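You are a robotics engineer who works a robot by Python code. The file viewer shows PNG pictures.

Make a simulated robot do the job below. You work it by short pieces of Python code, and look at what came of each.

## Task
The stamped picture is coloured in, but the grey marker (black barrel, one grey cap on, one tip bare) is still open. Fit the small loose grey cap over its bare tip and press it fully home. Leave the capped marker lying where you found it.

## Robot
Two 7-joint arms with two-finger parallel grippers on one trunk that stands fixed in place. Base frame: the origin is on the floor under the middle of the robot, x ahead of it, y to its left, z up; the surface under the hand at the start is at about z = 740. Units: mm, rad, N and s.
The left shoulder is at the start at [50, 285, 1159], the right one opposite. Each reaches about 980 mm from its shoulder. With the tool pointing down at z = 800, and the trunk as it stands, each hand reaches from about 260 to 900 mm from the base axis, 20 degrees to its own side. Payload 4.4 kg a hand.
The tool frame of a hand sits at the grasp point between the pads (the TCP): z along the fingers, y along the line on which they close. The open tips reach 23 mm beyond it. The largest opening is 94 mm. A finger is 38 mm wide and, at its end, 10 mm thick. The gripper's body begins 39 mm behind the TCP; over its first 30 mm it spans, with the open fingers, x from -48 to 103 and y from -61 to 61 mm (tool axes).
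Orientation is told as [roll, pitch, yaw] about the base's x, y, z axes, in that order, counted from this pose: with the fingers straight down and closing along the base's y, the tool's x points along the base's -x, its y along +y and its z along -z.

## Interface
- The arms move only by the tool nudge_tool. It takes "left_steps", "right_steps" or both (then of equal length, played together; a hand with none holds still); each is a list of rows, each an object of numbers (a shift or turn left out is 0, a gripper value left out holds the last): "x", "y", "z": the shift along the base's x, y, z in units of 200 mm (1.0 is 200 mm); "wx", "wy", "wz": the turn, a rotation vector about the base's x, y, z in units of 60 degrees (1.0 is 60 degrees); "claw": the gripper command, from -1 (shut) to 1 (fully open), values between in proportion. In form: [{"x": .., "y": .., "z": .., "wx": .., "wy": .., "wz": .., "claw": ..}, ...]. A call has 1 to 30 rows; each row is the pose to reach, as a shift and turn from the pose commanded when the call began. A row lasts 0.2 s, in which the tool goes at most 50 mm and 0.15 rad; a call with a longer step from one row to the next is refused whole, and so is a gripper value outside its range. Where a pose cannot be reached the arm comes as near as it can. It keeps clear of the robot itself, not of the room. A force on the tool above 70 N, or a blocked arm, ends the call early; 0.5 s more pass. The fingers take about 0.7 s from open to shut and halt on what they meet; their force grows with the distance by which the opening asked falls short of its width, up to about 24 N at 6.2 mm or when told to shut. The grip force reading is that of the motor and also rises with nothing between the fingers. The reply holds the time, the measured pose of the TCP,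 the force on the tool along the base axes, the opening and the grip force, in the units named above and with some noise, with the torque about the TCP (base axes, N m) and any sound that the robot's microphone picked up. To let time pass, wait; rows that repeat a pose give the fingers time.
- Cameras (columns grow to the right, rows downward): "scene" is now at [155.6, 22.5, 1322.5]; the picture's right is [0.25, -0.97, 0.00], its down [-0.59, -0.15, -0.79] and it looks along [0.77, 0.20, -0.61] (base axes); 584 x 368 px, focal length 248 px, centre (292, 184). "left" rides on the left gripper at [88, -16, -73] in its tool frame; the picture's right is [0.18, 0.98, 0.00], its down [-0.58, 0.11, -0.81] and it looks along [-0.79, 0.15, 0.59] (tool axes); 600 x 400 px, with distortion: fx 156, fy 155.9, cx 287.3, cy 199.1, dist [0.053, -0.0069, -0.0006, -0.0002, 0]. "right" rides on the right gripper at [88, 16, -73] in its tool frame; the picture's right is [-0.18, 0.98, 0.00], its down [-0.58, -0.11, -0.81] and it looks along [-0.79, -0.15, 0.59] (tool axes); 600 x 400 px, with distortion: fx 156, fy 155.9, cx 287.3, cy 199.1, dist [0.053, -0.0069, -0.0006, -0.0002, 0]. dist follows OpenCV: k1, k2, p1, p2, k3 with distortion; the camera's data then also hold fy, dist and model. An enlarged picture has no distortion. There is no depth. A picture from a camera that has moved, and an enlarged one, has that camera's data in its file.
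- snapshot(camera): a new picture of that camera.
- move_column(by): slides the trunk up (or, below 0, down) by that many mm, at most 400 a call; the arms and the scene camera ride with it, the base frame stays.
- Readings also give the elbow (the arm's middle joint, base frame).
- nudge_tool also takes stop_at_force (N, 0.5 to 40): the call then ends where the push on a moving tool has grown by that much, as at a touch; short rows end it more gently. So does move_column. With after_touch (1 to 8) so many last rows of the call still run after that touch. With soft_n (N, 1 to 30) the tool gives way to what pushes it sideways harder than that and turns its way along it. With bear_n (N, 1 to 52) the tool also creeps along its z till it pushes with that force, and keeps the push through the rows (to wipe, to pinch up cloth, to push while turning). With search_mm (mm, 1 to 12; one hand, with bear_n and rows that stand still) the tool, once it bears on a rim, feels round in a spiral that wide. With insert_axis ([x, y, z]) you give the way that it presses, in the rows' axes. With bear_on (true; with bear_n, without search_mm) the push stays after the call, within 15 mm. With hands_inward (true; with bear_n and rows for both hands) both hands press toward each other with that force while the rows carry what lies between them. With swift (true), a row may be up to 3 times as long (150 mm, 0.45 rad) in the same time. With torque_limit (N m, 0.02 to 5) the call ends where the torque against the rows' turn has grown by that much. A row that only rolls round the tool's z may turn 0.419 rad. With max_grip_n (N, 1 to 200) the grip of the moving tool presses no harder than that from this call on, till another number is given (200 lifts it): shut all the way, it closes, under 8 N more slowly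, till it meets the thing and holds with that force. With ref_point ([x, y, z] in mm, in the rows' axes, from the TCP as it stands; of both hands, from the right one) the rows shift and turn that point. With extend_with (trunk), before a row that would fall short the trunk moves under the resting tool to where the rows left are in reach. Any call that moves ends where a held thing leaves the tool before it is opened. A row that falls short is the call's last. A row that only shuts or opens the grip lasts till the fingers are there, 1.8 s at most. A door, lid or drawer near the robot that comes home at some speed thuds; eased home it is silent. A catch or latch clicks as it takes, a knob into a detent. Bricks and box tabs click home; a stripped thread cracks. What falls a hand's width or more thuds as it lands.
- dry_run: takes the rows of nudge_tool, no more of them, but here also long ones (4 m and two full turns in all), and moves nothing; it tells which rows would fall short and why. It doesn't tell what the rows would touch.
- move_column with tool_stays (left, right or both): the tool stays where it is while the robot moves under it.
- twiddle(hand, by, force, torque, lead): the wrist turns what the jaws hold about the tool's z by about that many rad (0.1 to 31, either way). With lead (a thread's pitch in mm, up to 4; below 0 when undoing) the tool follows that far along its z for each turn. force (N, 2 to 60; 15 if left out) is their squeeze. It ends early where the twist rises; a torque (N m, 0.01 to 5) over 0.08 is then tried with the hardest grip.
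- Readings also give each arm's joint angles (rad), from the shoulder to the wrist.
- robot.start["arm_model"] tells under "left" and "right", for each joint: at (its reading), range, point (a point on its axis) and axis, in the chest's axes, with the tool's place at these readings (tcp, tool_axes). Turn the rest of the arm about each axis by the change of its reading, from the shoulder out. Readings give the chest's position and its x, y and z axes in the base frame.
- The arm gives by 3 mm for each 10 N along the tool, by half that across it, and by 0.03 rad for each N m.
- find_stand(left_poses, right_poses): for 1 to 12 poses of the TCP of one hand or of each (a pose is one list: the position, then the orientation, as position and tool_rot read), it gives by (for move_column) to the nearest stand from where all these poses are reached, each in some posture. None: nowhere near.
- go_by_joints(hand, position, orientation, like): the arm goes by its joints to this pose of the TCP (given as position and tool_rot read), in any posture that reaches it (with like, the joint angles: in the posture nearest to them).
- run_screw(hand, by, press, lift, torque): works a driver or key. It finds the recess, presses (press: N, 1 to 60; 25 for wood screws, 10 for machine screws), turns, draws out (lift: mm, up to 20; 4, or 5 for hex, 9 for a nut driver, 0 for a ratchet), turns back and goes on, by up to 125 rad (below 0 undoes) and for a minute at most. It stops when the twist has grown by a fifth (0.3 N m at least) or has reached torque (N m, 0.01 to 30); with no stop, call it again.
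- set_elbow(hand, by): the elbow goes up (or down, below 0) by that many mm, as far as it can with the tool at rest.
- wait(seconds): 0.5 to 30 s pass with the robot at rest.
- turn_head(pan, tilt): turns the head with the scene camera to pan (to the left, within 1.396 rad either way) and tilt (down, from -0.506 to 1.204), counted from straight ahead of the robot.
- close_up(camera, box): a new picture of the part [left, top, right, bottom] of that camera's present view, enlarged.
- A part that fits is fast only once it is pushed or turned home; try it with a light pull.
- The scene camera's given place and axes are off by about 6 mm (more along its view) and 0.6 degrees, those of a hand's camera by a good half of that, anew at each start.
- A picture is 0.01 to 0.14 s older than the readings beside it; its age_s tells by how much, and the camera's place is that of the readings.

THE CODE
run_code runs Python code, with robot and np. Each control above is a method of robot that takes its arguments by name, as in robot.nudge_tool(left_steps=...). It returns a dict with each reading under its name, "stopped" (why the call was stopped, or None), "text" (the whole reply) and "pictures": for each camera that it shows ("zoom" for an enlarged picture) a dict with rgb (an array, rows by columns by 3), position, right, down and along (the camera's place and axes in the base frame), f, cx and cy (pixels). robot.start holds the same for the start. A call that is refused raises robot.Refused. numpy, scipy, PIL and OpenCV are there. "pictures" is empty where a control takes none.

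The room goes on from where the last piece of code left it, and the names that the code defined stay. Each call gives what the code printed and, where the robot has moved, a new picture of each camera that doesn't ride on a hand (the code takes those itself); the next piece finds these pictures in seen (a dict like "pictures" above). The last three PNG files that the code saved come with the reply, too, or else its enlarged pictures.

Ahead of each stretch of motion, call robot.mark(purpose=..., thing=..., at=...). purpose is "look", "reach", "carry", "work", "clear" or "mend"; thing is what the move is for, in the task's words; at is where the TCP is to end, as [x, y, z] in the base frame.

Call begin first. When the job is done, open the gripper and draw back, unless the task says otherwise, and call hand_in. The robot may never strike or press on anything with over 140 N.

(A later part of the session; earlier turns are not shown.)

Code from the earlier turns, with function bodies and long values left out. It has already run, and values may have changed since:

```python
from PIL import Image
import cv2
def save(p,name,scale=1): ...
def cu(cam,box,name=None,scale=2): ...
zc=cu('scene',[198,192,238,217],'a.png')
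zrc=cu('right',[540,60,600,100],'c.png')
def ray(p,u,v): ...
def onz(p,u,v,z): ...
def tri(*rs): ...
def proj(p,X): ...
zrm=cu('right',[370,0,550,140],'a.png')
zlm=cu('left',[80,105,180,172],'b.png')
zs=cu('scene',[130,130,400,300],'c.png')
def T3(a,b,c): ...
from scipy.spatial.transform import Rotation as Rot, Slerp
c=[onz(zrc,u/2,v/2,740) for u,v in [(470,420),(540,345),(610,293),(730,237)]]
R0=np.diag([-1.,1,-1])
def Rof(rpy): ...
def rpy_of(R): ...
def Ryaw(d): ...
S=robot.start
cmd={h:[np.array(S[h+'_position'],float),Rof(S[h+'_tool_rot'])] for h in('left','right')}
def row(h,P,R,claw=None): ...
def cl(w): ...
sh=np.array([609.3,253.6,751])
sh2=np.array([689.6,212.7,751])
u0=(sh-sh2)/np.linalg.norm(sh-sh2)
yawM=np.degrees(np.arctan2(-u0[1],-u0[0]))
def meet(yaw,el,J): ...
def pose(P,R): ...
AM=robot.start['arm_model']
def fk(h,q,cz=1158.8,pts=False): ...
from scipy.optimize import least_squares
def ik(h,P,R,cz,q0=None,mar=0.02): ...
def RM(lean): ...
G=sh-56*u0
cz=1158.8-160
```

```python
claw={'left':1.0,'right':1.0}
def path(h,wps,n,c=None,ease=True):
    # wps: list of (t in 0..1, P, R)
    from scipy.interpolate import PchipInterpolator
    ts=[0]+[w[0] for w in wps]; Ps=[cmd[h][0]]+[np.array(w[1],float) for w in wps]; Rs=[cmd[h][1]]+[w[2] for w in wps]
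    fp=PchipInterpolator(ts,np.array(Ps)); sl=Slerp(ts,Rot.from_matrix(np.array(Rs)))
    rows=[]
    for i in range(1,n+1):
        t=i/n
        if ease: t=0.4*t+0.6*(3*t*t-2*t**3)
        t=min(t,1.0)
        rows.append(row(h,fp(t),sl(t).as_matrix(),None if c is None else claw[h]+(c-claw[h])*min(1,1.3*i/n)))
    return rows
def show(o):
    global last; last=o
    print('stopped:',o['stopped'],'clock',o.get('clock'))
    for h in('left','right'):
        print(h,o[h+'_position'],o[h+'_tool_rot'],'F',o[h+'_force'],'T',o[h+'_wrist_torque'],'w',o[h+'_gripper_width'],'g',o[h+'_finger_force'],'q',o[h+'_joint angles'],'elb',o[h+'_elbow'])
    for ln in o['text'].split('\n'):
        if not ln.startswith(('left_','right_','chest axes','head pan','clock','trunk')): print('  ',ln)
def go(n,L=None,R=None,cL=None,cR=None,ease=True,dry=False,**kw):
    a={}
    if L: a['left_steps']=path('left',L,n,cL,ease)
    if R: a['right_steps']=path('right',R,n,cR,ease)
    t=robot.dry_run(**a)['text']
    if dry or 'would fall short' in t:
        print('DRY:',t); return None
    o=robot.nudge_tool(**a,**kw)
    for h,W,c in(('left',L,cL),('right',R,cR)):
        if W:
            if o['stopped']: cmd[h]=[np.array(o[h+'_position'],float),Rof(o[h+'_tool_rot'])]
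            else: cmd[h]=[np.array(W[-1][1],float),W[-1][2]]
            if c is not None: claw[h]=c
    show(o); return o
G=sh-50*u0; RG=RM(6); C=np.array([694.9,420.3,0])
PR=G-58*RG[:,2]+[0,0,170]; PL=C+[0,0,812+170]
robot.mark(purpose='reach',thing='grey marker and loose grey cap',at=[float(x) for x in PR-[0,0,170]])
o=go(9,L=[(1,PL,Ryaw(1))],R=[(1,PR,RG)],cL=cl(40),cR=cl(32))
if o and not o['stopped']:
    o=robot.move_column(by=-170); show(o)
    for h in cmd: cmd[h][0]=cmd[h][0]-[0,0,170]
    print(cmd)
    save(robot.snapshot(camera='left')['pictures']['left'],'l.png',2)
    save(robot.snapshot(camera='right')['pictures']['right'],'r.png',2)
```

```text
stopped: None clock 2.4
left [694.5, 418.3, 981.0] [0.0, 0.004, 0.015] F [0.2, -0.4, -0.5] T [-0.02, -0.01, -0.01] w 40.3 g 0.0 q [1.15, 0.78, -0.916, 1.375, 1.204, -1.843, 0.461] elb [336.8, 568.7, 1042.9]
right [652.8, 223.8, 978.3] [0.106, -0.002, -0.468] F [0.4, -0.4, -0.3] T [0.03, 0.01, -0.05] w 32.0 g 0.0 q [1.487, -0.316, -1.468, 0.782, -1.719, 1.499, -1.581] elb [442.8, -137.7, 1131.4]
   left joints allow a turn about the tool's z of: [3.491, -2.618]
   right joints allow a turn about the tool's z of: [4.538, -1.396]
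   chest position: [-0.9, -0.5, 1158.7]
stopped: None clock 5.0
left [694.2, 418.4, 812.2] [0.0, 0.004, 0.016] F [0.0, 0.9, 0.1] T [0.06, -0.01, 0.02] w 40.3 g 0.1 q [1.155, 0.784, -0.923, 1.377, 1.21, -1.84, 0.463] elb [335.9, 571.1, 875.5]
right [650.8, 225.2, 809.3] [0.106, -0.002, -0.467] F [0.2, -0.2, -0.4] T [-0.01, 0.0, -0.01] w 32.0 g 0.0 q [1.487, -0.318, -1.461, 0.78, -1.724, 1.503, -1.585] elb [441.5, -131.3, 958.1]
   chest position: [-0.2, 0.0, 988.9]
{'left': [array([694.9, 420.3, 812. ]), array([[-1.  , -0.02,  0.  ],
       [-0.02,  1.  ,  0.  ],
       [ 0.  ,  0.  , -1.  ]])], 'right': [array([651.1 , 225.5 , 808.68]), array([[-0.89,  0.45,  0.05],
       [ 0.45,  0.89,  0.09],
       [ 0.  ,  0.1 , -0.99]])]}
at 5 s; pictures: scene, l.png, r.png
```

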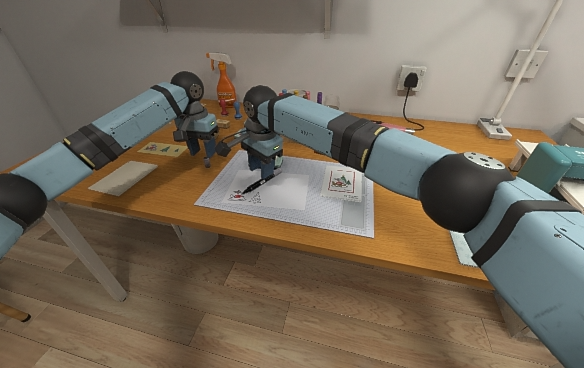

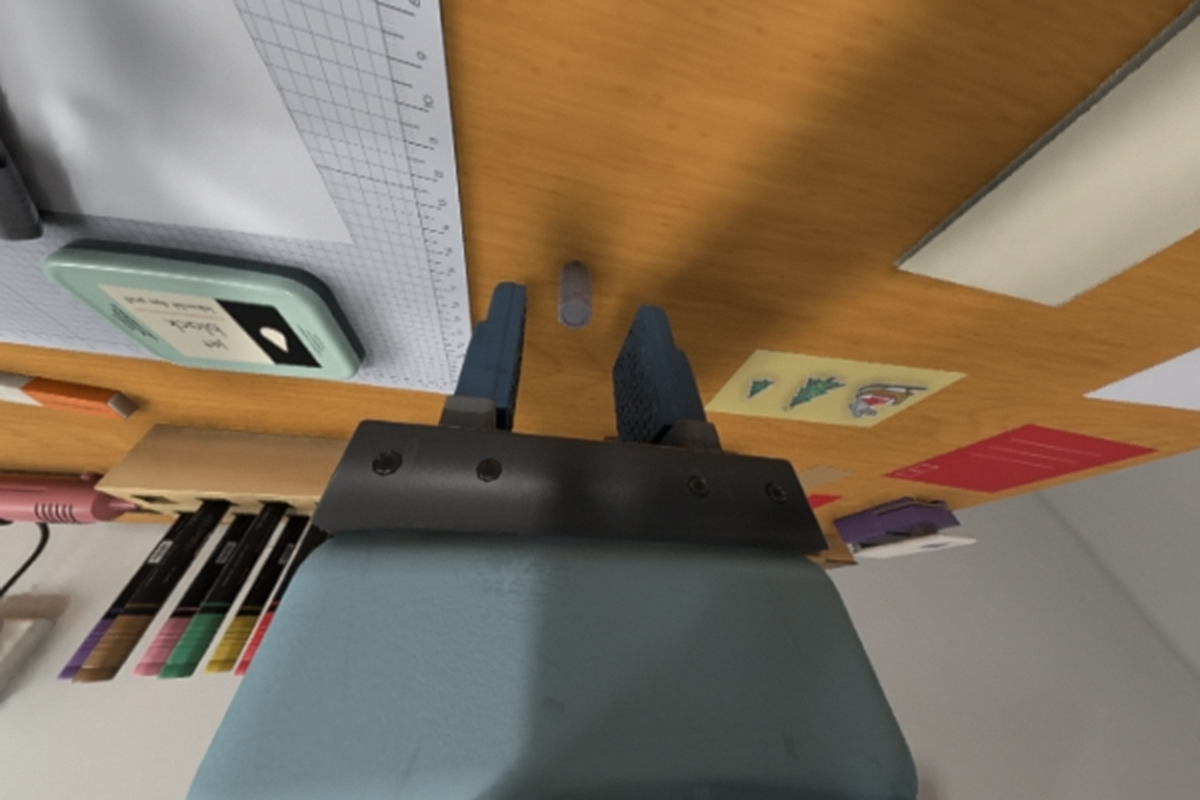

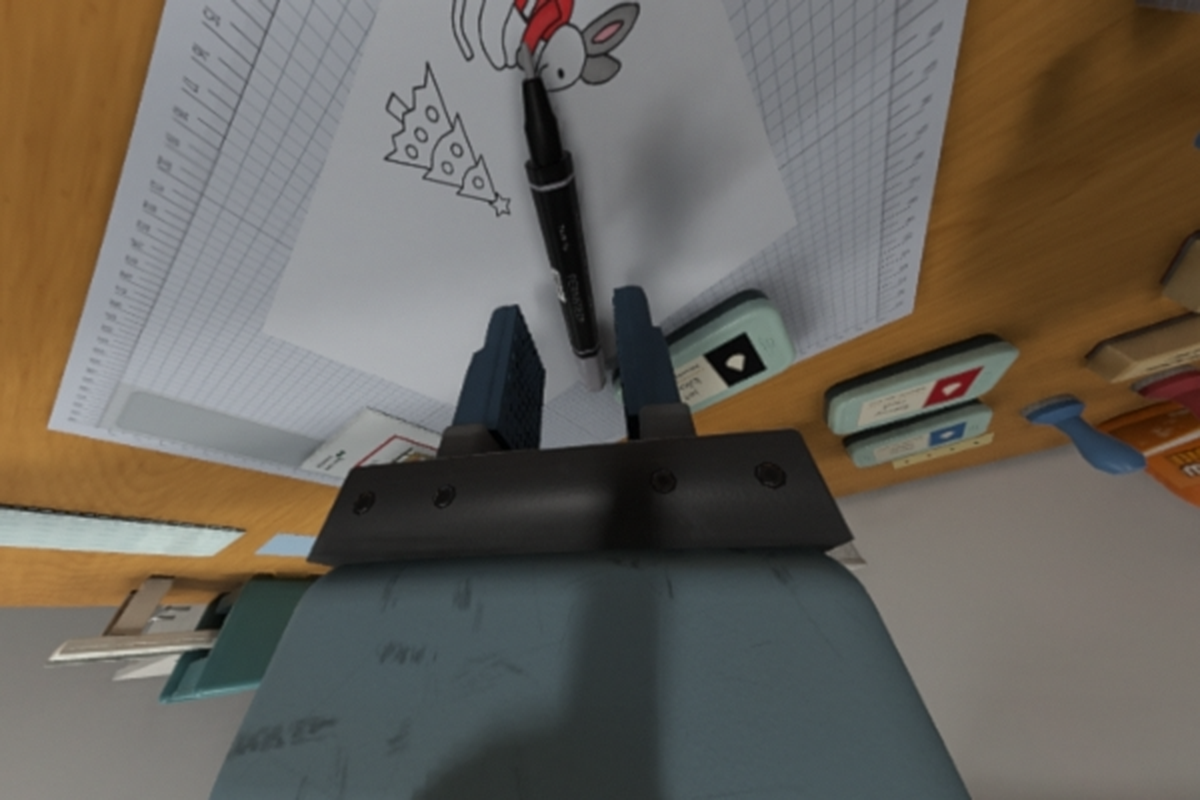

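```python
o1=last
zl1=cu('left',[225,115,360,205],'a.png')
zr1=cu('right',[160,15,430,200],'b.png')
zr1b=cu('right',[220,125,355,215],'c.png')
def mk(p,name,pts,scale=2):
    im=cv2.resize(p['rgb'].astype(np.uint8),None,fx=scale,fy=scale,interpolation=cv2.INTER_CUBIC)
    im=(255*(im/255.)**0.7).astype(np.uint8)
    for X in pts:
        u,v=proj(p,X)*scale+(scale-1)/2
        if abs(u)<5000 and abs(v)<5000: cv2.drawMarker(im,(int(round(u)),int(round(v))),(0,255,0),cv2.MARKER_CROSS,9,1)
    Image.fromarray(im).save(name)
def tool(o,h): return np.array(o[h+'_position'],float),Rof(o[h+'_tool_rot'])
def tips(o,h):
    P,R=tool(o,h); w=o[h+'_gripper_width']/2
    return [P+R@[x,y,23] for x in(-19,19) for y in(-w,w)]
mk(zl1,'a.png',[C+[0,0,772.6],C+[0,0,740]]+tips(o1,'left'))
mk(zr1,'b.png',[sh,sh2,sh+24.7*u0,[611.15,228.57,743]]+tips(o1,'right'))
mk(zr1b,'c.png',[sh,sh2,G]+tips(o1,'right'))
```

```text
a.png {'position': array([608.4, 401.5, 884. ]), 'f': 695.4, 'cx': 277.3, 'cy': 369.3} (396, 600, 3)
b.png {'position': array([577.5, 272.4, 882.8]), 'f': 352.6, 'cx': 283.9, 'cy': 393.6} (396, 600, 3)
c.png {'position': array([577.5, 272.4, 882.8]), 'f': 692.5, 'cx': 298.9, 'cy': 325.1} (396, 600, 3)
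at 5 s; pictures: a.png, b.png, c.png
```

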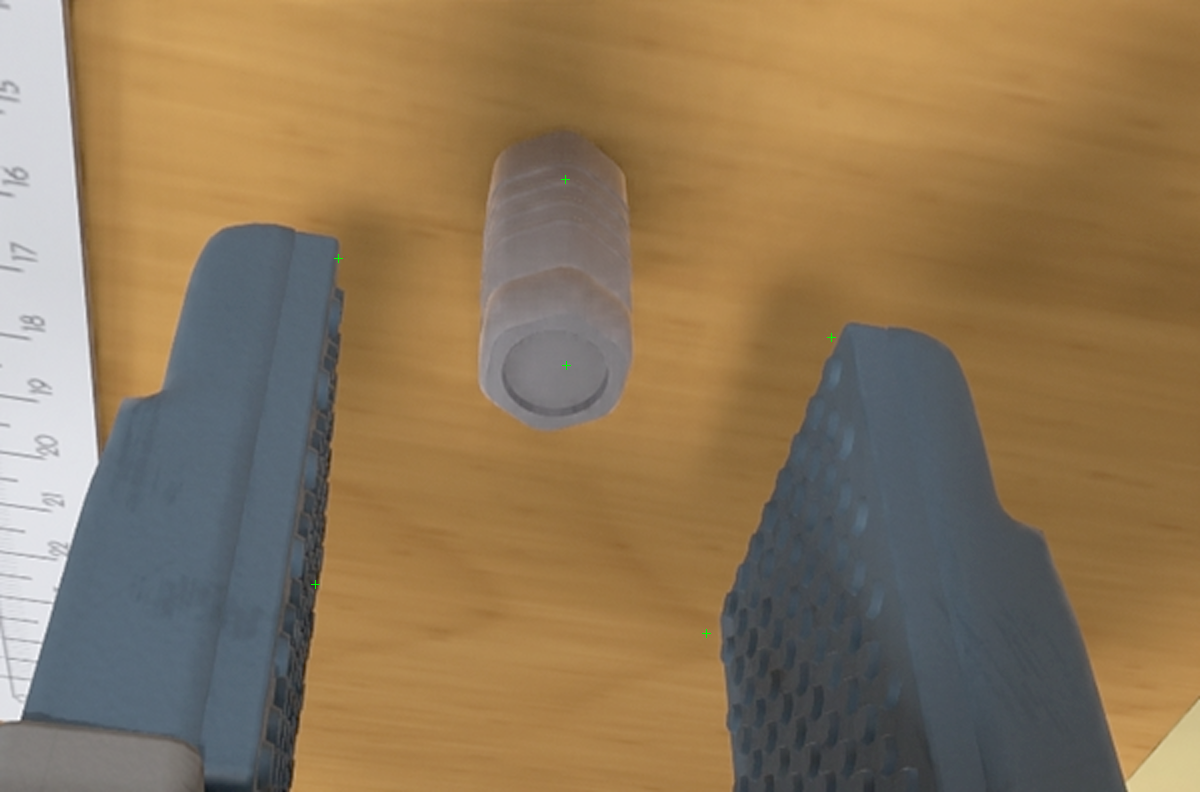

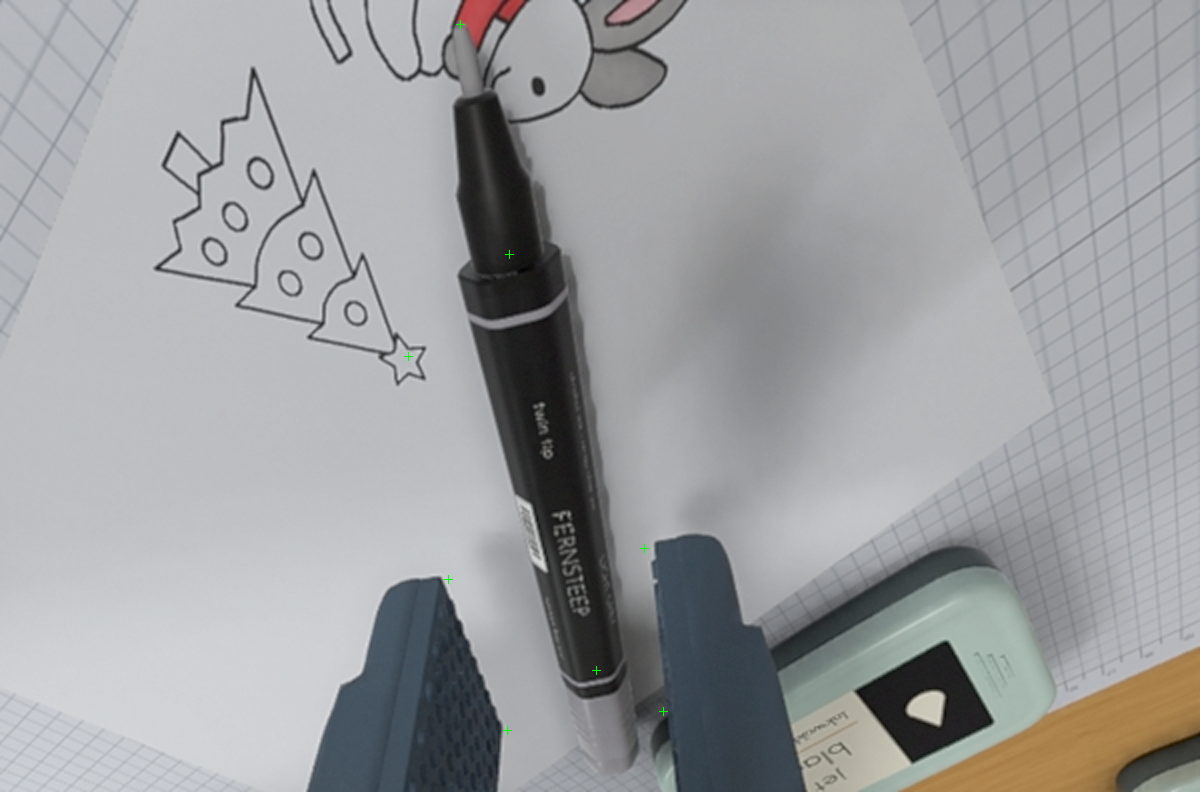

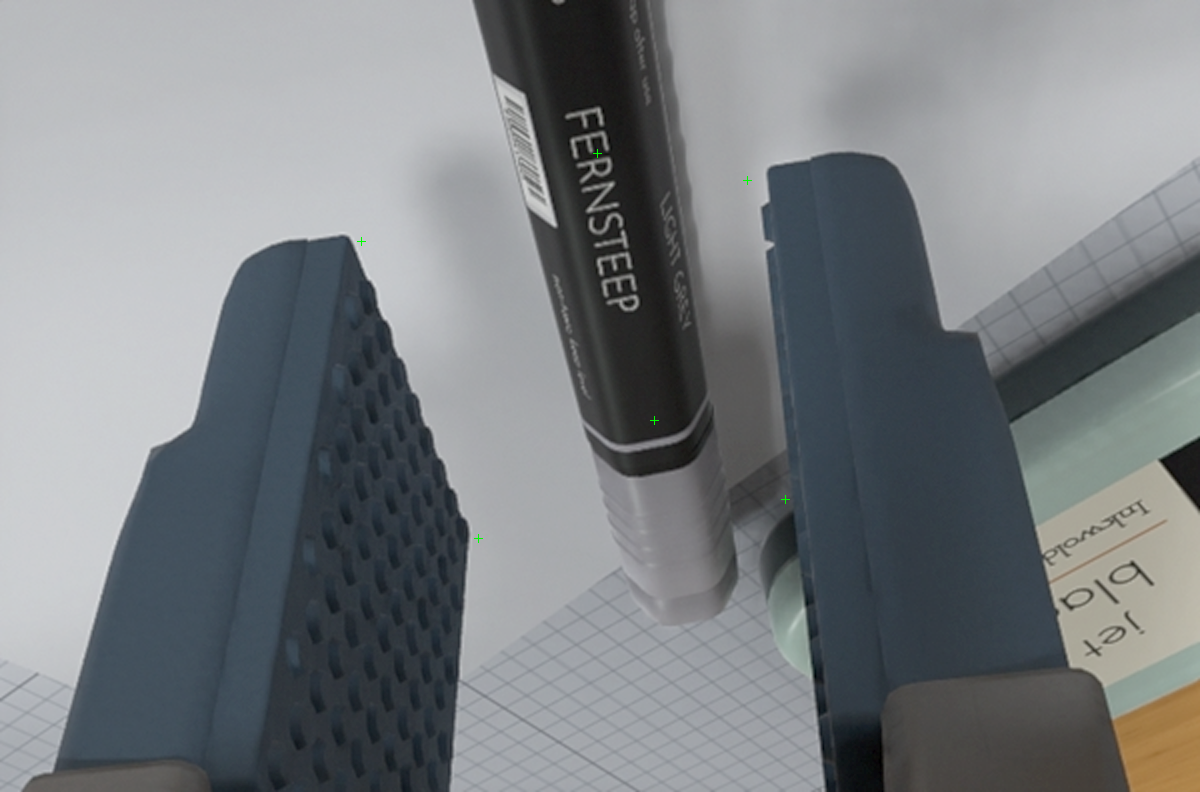

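```python
print(tri(ray(zr1,404/2,360/2),ray(zlm,433/2,208/2),ray(zrm,570/2,209/2)))
print(tri(ray(zl1,555/2,372/2),ray(zc,538/2,260/2),ray(zrc,1082/2,533/2)), onz(zl1,555/2,372/2,772.6))
GR=G-18.2*RG[:,2]; GL=np.array([695.6,420.3,770.5])
robot.mark(purpose='reach',thing='grey marker and loose grey cap',at=[float(x) for x in GR])
o=go(6,L=[(1,GL,Ryaw(1))],R=[(1,GR,RG)],cL=cl(30),cR=cl(27),ease=False,stop_at_force=6)
if o and not o['stopped']:
    o2=o
    zl2=cu('left',[225,115,360,205]); zr2=cu('right',[160,0,430,200])
    mk(zl2,'a.png',tips(o,'left')); mk(zr2,'b.png',[sh,sh2,sh+24.7*u0,[611.15,228.57,743]]+tips(o,'right'))
    cu('scene',[235,160,295,200],'c.png')
    if abs(o['right_position'][2]-GR[2])<1.5:
        o=robot.nudge_tool(left_steps=[{'claw':-1}],right_steps=[{'claw':-1}]); claw.update(left=-1,right=-1); show(o)
        zl3=cu('left',[225,115,360,205]); zr3=cu('right',[160,0,430,200]); o3=o
        mk(zl3,'a.png',tips(o,'left')); mk(zr3,'b.png',[sh,sh2,sh+24.7*u0,[611.15,228.57,743]]+tips(o,'right'))
        cu('scene',[235,160,295,200],'c.png')
```

```text
(array([611.14, 227.98, 742.79]), [0.5123601412146508, 0.662195072145631, 0.49437271477281153])
(array([694.75, 419.41, 773.09]), [0.680195649535575, 1.820397131970036, 1.1994167010311494]) [695.99 419.44 772.6 ]
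stopped: stopped in row 6 (right hand): the force on the tool changed by as much as was asked; the commanded pose now lies on the row's line, as far along as the tool got clock 7.6
left [695.2, 418.6, 770.4] [0.0, 0.004, 0.016] F [-0.8, 0.3, 0.6] T [0.02, -0.01, 0.01] w 31.0 g 0.0 q [1.101, 0.778, -0.932, 1.363, 1.182, -1.778, 0.452] elb [332.6, 569.4, 859.0]
right [654.4, 229.0, 770.0] [0.106, -0.002, -0.467] F [0.3, 0.9, -0.2] T [-0.04, 0.03, -0.02] w 26.0 g 0.1 q [1.438, -0.335, -1.494, 0.74, -1.742, 1.454, -1.602] elb [438.8, -126.3, 938.9]
   left joints allow a turn about the tool's z of: [3.491, -2.618]
   right joints allow a turn about the tool's z of: [4.712, -1.396]
   chest position: [-0.2, 0.0, 988.8]
   stopped in row 6 (right hand): the force on the tool changed by as much as was asked; the commanded pose now lies on the row's line, as far along as the tool got
at 8 s; pictures: scene
```

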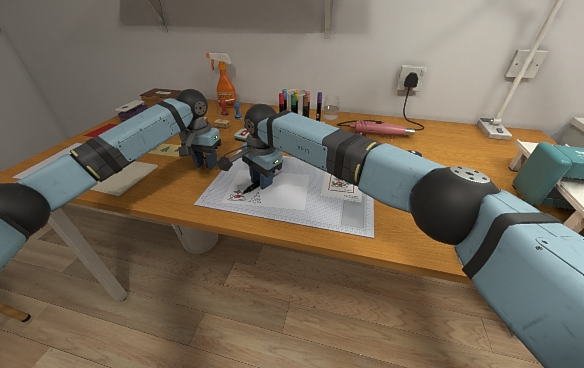

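```python
o2=o
zl2=cu('left',[225,115,360,205]); zr2=cu('right',[160,0,430,200])
mk(zl2,'a.png',tips(o,'left')); mk(zr2,'b.png',[sh,sh2,sh+24.7*u0,[611.15,228.57,743]]+tips(o,'right'))
zs2=cu('scene',[230,165,290,205]); mk(zs2,'c.png',[sh,sh2,sh+24.7*u0,[611.15,228.57,743]]+tips(o,'right'))
print(tips(o,'right'))
```

```text
None {'position': array([608.2, 402. , 843.6]), 'f': 695.4, 'cx': 277.3, 'cy': 369.3} (396, 600, 3)
None {'position': array([580.3, 275.2, 844.7]), 'f': 328.2, 'cx': 285.1, 'cy': 393.7} (396, 600, 3)
None {'position': array([ 155.6,   22.5, 1152.8]), 'f': 2284.6, 'cx': 586.4, 'cy': 174.8} (368, 584, 3)
[array([666.68, 211.05, 745.79]), array([678.32, 234.14, 748.54]), array([632.75, 228.16, 745.72]), array([644.39, 251.25, 748.47])]
at 8 s; pictures: a.png, b.png, c.png
```

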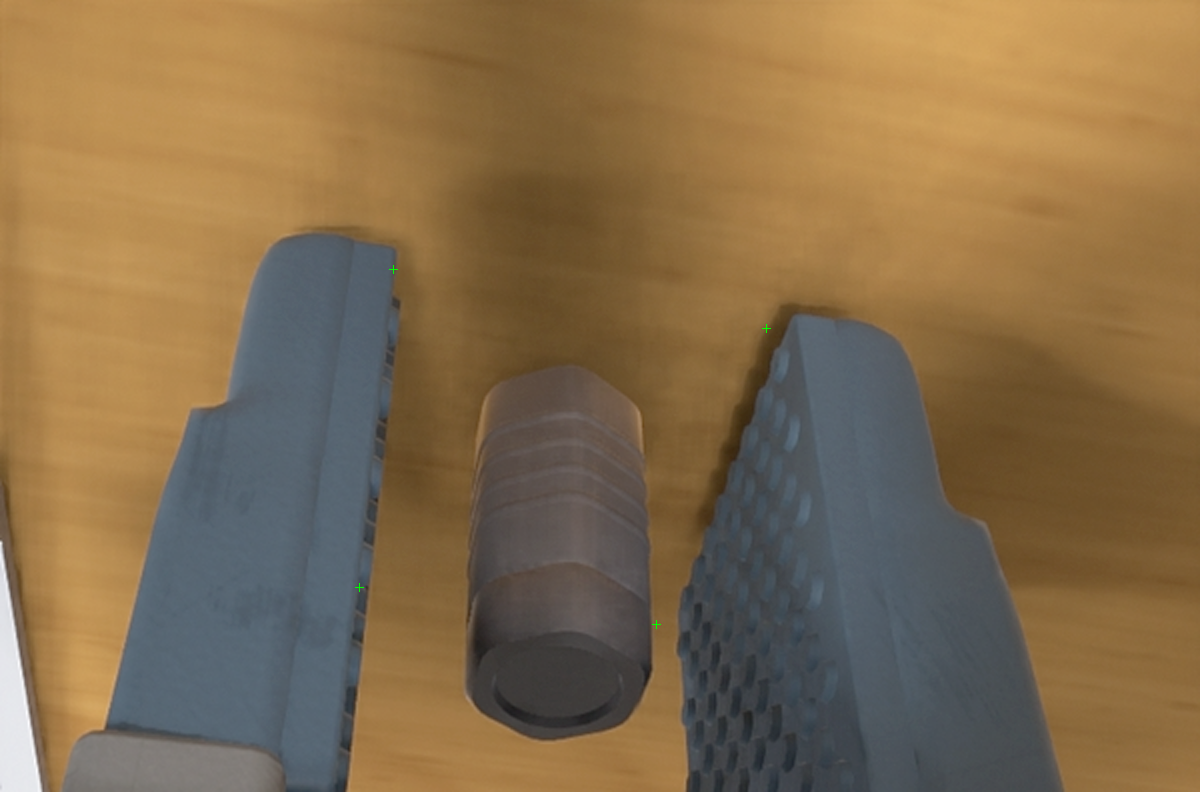

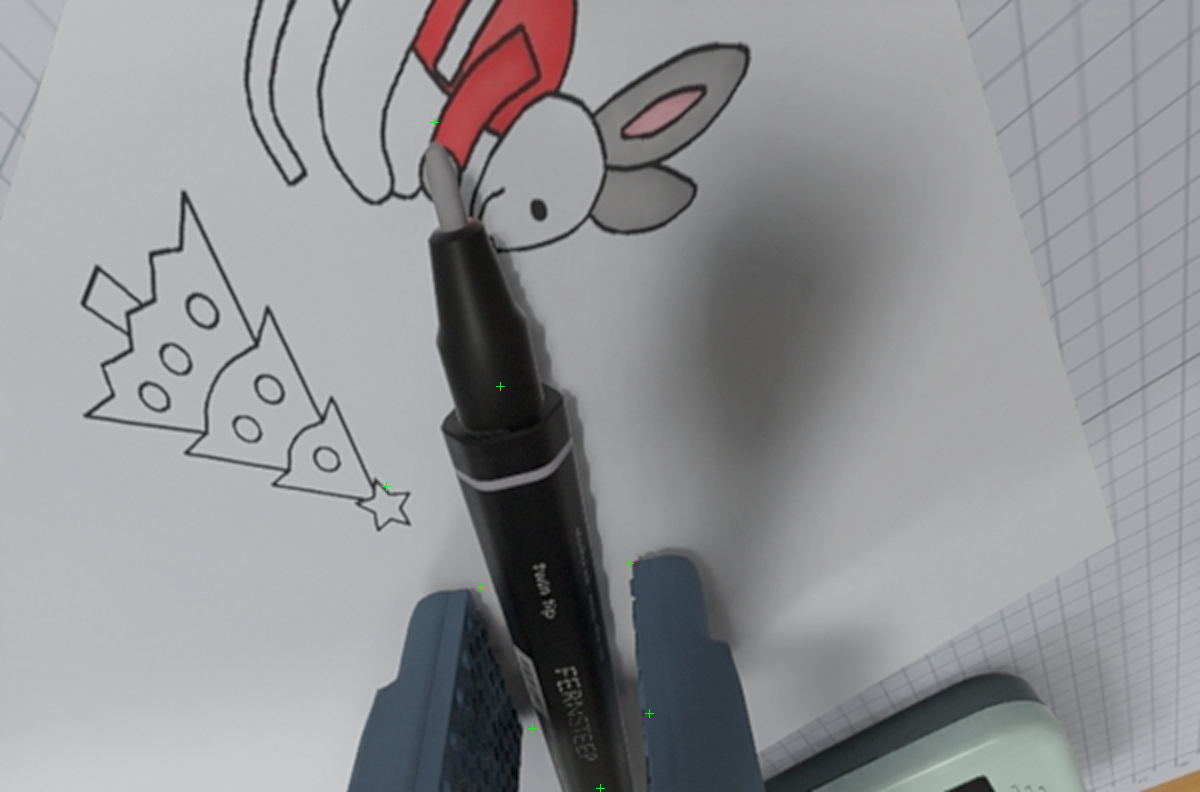

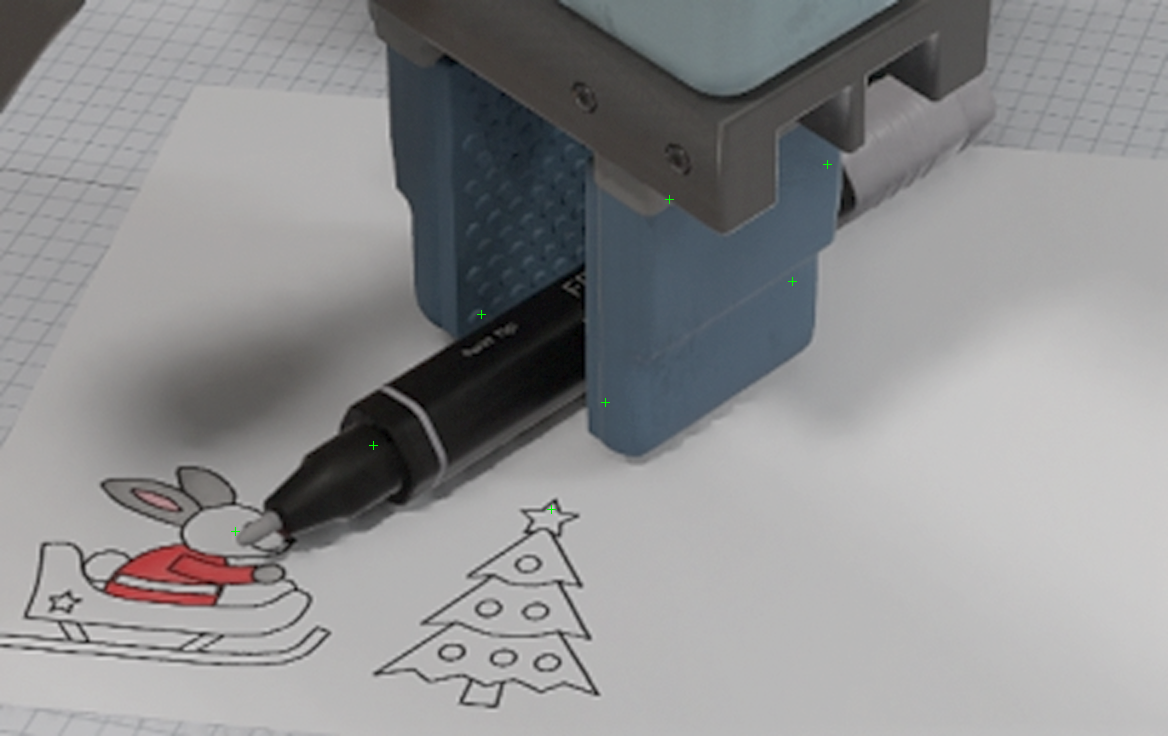

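```python
o=robot.nudge_tool(left_steps=[{'claw':-1}],right_steps=[{'claw':-1}]); claw.update(left=-1,right=-1); show(o)
zl3=cu('left',[225,115,360,205]); zr3=cu('right',[160,0,430,200]); o3=o
mk(zl3,'a.png',tips(o,'left')); mk(zr3,'b.png',[sh,sh2,sh+24.7*u0,[611.15,228.57,743]]+tips(o,'right'))
zs3=cu('scene',[190,145,290,205]); mk(zs3,'c.png',[])
```

```text
stopped: None clock 8.1
left [695.2, 418.6, 770.4] [0.0, 0.004, 0.016] F [0.9, 0.4, 0.2] T [-0.01, 0.0, 0.0] w 14.6 g 23.7 q [1.101, 0.778, -0.932, 1.363, 1.182, -1.778, 0.452] elb [332.6, 569.4, 859.0]
right [654.4, 229.0, 770.0] [0.106, -0.002, -0.467] F [-0.3, 0.1, 0.2] T [-0.02, 0.0, 0.02] w 15.9 g 23.5 q [1.438, -0.335, -1.494, 0.74, -1.742, 1.454, -1.602] elb [438.8, -126.3, 938.9]
   left joints allow a turn about the tool's z of: [3.491, -2.618]
   right joints allow a turn about the tool's z of: [4.712, -1.396]
   chest position: [-0.2, 0.0, 988.8]
None {'position': array([608.2, 402. , 843.6]), 'f': 695.4, 'cx': 277.3, 'cy': 369.3} (396, 600, 3)
None {'position': array([580.3, 275.2, 844.7]), 'f': 328.2, 'cx': 285.1, 'cy': 393.7} (396, 600, 3)
None {'position': array([ 155.6,   22.5, 1152.8]), 'f': 1450.2, 'cx': 595.7, 'cy': 236.6} (368, 584, 3)
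at 8 s; pictures: scene, a.png, b.png, c.png
```

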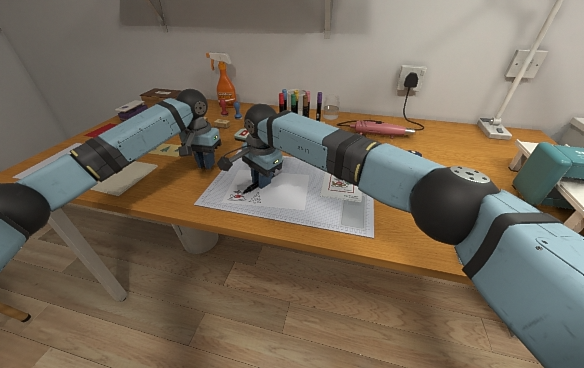

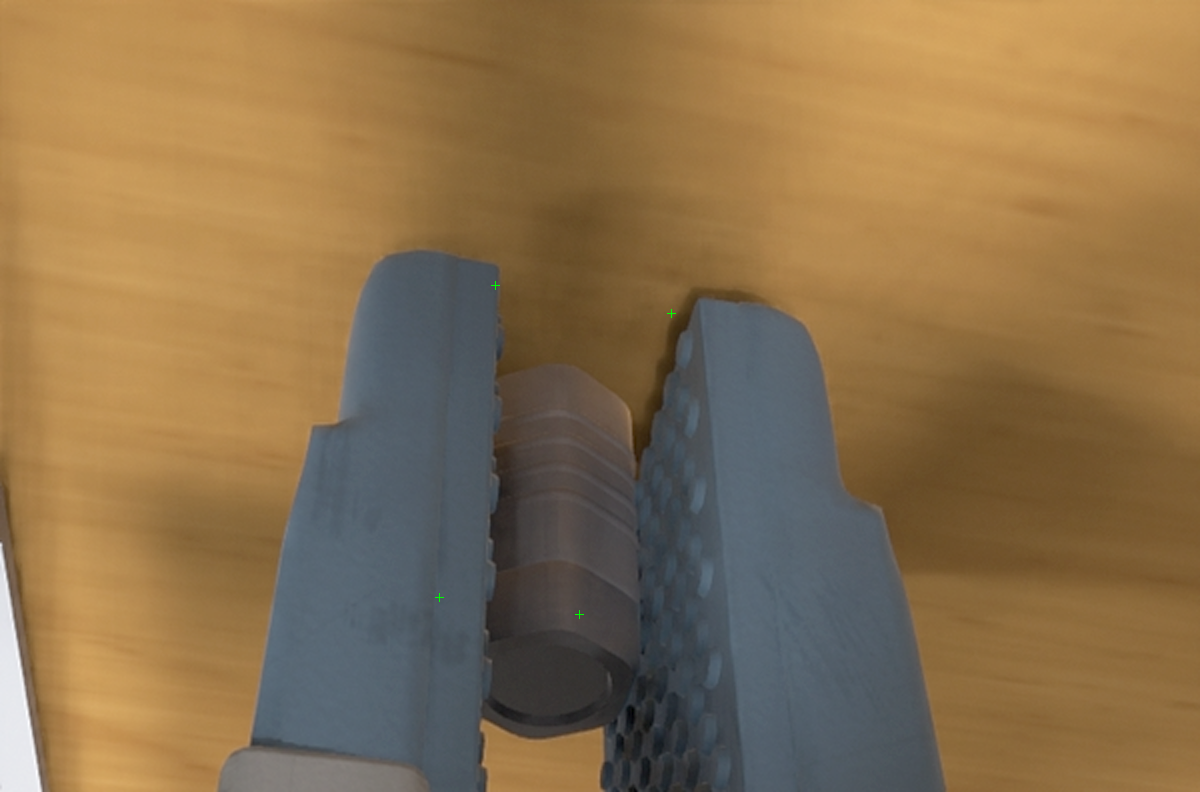

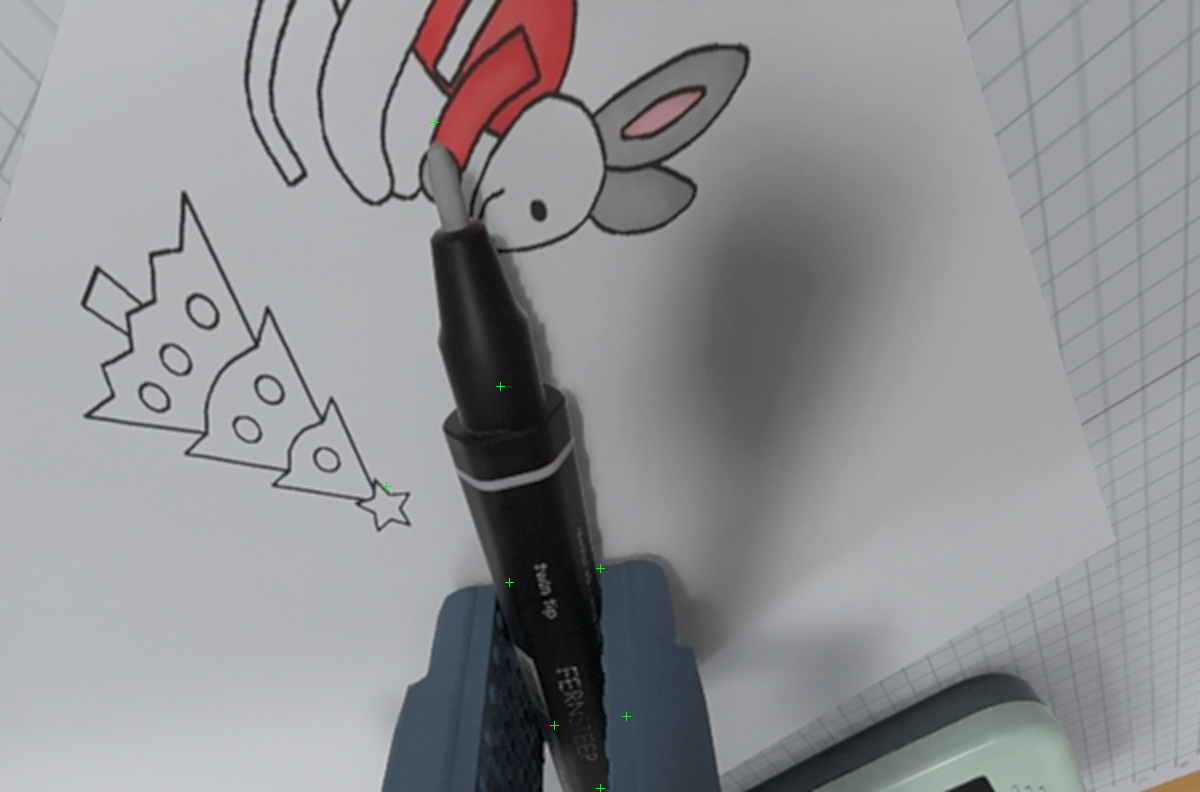

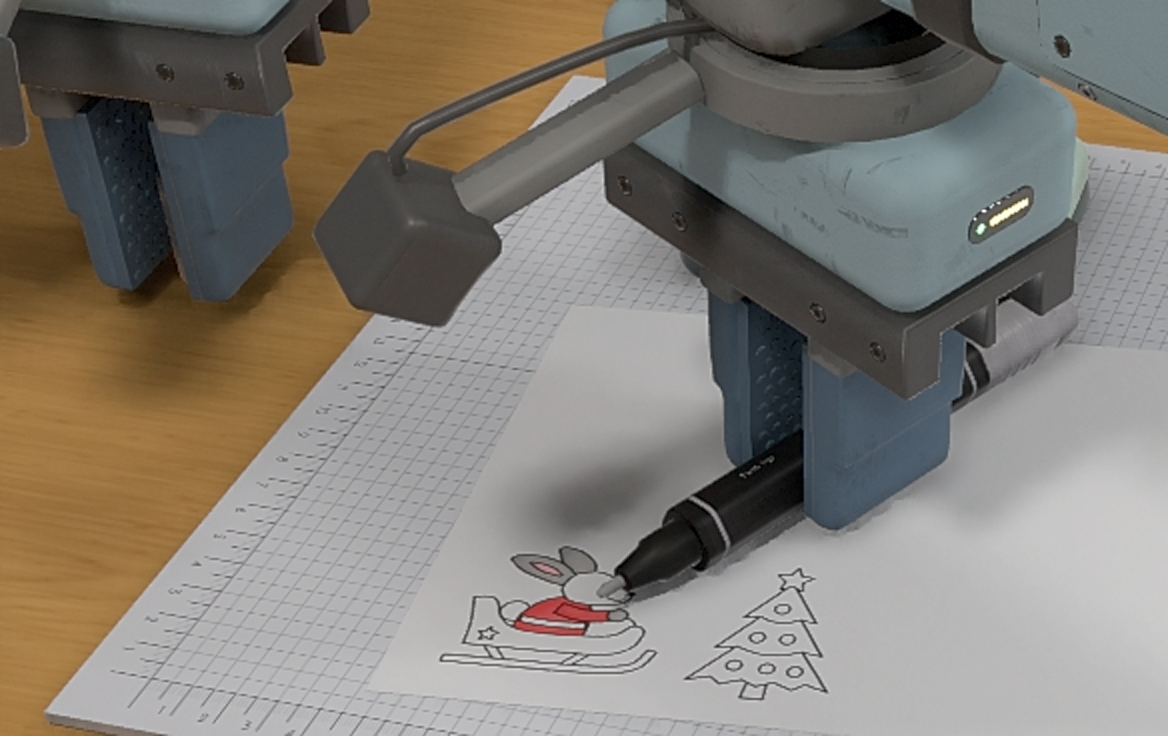

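```python
PRg,RRg=tool(o3,'right'); PLg,RLg=tool(o3,'left')
def intool(p,o,h,u,v,ax,val):
    P,R=tool(o,h); c,d=ray(p,u/2-.25,v/2-.25); c=R.T@(c-P); d=R.T@d
    return c+d*(val-c[ax])/d[ax]
print(RRg.T@(sh-PRg),RRg.T@u0)
print('tip',intool(zr3,o3,'right',438,145,2,19),'sh',intool(zr3,o3,'right',504,410,2,19))
print('cap top',intool(zl3,o3,'left',546,680,2,-2.3),'mouth corner',intool(zl3,o3,'left',560,364,2,30.4), RLg.T@[0,0,-1])
shT=np.array([50.3,0,19.]); mT=np.array([0,0,30.4])
J=np.array([625,265,858.]); a,RR,RL=meet(-65,40,J)
PRm=J-RR@shT; PLm=J+33*a-RL@mT
Lw=[(0.18,PLg+[0,0,35],RLg),(0.75,PLm+28*a+[20,15,0],Slerp([0,1],Rot.from_matrix([RLg,RL]))(0.75).as_matrix()),(1,PLm,RL)]
Rw=[(0.18,PRg+[0,0,35],RRg),(1,PRm,RR)]
def boxd(p,lo,hi): return np.linalg.norm(np.maximum(np.maximum(np.array(lo)-p,p-np.array(hi)),0))
def clear(PL,RL_,PR,RR_):
    cam=RL_.T@(PR+RR_@[90,16,-75]-PL); tip=RL_.T@(PR+RR_@(shT+[24.7,0,0])-PL)
    return (round(min(boxd(cam,[-25,-55,-62],[25,55,-39]),boxd(cam,[-48,-58,-230],[48,58,-62]),boxd(cam,[-19,-24,-39],[19,24,26]))-20,1),
            round(boxd(tip,[-19,-24,-39],[19,24,31]),1), round((PR+RR_@(shT-[123,0,0]))[2],1))
def unrow(h,r): return cmd[h][0]+200*np.array([r['x'],r['y'],r['z']]),Rot.from_rotvec(np.radians(60)*np.array([r['wx'],r['wy'],r['wz']])).as_matrix()@cmd[h][1]
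for rl,rr in zip(path('left',Lw,13),path('right',Rw,13)): print(clear(*unrow('left',rl),*unrow('right',rr)),unrow('left',rl)[0],unrow('right',rr)[0])
print('home',clear(J-RL@mT,RL,PRm,RR))
go(13,L=Lw,R=Rw,dry=True)
```

```text
[51.38 -0.35 18.97] [ 1.  0. -0.]
tip [74.41 -0.4  19.  ] sh [48.36 -0.58 19.  ]
cap top [ 0.76  0.3  -2.3 ] mouth corner [ 6.41  0.45 30.4 ] [-0. -0.  1.]
(np.float64(89.3), np.float64(156.9), np.float64(760.7)) [695.2  418.6  778.34] [654.4  229.   779.42]
(np.float64(89.3), np.float64(156.9), np.float64(774.0)) [695.2  418.6  789.79] [654.4  229.   792.73]
(np.float64(89.3), np.float64(156.9), np.float64(785.7)) [695.2  418.6  804.12] [654.4  229.   804.42]
(np.float64(83.7), np.float64(146.6), np.float64(787.5)) [691.66 415.97 822.53] [654.32 228.89 811.14]
(np.float64(70.8), np.float64(126.5), np.float64(788.4)) [680.07 407.12 845.99] [654.   228.5  817.74]
(np.float64(59.5), np.float64(101.7), np.float64(788.7)) [662.64 393.08 871.27] [653.43 227.79 823.84]
(np.float64(48.4), np.float64(79.1), np.float64(788.3)) [643.26 376.12 894.1 ] [652.62 226.77 829.12]
(np.float64(45.3), np.float64(64.1), np.float64(787.3)) [626.43 359.08 910.27] [651.61 225.49 833.35]
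(np.float64(38.4), np.float64(51.9), np.float64(785.8)) [615.98 344.63 916.7 ] [650.46 224.05 836.47]
(np.float64(38.9), np.float64(38.3), np.float64(784.0)) [610.89 333.03 915.22] [649.27 222.55 838.52]
(np.float64(41.9), np.float64(26.2), np.float64(782.0)) [607.34 322.89 910.59] [648.13 221.12 839.65]
(np.float64(46.1), np.float64(15.5), np.float64(780.3)) [605.32 314.71 904.43] [647.15 219.9  840.13]
(np.float64(50.0), np.float64(7.7), np.float64(778.9)) [604.47 309.02 898.75] [646.45 219.01 840.22]
home (np.float64(29.0), np.float64(0.0), np.float64(778.9))
DRY: every row is in reach
at 8 s; pictures: scene
```

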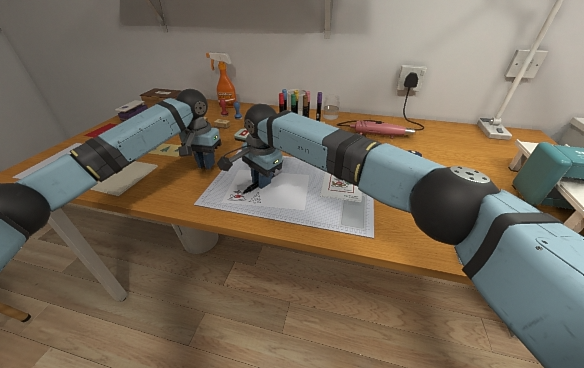

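```python
robot.mark(purpose='carry',thing='loose grey cap to the bare tip of the grey marker',at=[float(x) for x in PLm])
o=go(13,L=Lw,R=Rw); o4=o
def axispts(o):
    PR,RR_=tool(o,'right');PL,RL_=tool(o,'left')
    return [PR+RR_@(shT+[s,0,0]) for s in(0,24.5)]+[PL+RL_@mT]
def look(o):
    global zl,zr,zs
    pts=axispts(o)
    zl=cu('left',[205,60,370,215]); mk(zl,'a.png',pts)
    zr=cu('right',[170,0,380,140]); mk(zr,'b.png',pts)
    sc=robot.snapshot(camera='scene')['pictures']['scene']; u,v=proj(sc,pts[0])
    zs=cu('scene',[int(u-44),int(v-28),int(u+36),int(v+22)]); mk(zs,'c.png',pts)
    PL,RL_=tool(o,'left'); PR,RR_=tool(o,'right')
    print('shoulder,tip in left tool',RL_.T@(pts[0]-PL),RL_.T@(pts[1]-PL),'axis',RL_.T@RR_[:,0]*100)
    print('FL tool',RL_.T@o['left_force'],'FR in left tool',RL_.T@o['right_force'])
    return zl,zr,zs
Z4=look(o)
```

```text
stopped: None clock 11.1
left [603.9, 310.1, 898.6] [-0.871, -0.004, 0.439] F [-0.2, 0.2, -0.2] T [-0.03, 0.02, 0.0] w 14.6 g 24.7 q [0.78, 0.888, -0.454, 1.868, 1.606, -1.319, 1.103] elb [254.0, 603.4, 806.9]
right [645.4, 218.7, 840.3] [-0.001, 0.699, -1.134] F [-1.2, -0.5, -0.4] T [-0.02, 0.01, 0.03] w 15.9 g 24.4 q [1.34, -0.182, -1.168, 0.874, -1.438, 1.386, -1.04] elb [449.1, -188.6, 904.3]
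   left joints allow a turn about the tool's z of: [4.014, -1.92]
   right joints allow a turn about the tool's z of: [4.014, -1.92]
   chest position: [-1.3, 0.7, 987.8]
None {'position': array([506.1, 313.7, 958. ]), 'f': 411.5, 'cx': 299.3, 'cy': 353.8} (396, 600, 3)
None {'position': array([651.3, 245.3, 951.6]), 'f': 458.8, 'cx': 333.6, 'cy': 557.1} (396, 600, 3)
None {'position': array([ 155.5,   22.7, 1152.1]), 'f': 1812.8, 'cx': 693.5, 'cy': 461.4} (368, 584, 3)
shoulder,tip in left tool [ 1.35 -1.01 64.04] [ 1.25 -0.99 39.54] axis [  -0.43    0.08 -100.  ]
FL tool [ 0.1   0.32 -0.07] FR in left tool [1.3  0.34 0.21]
at 11 s; pictures: scene, a.png, b.png, c.png
```

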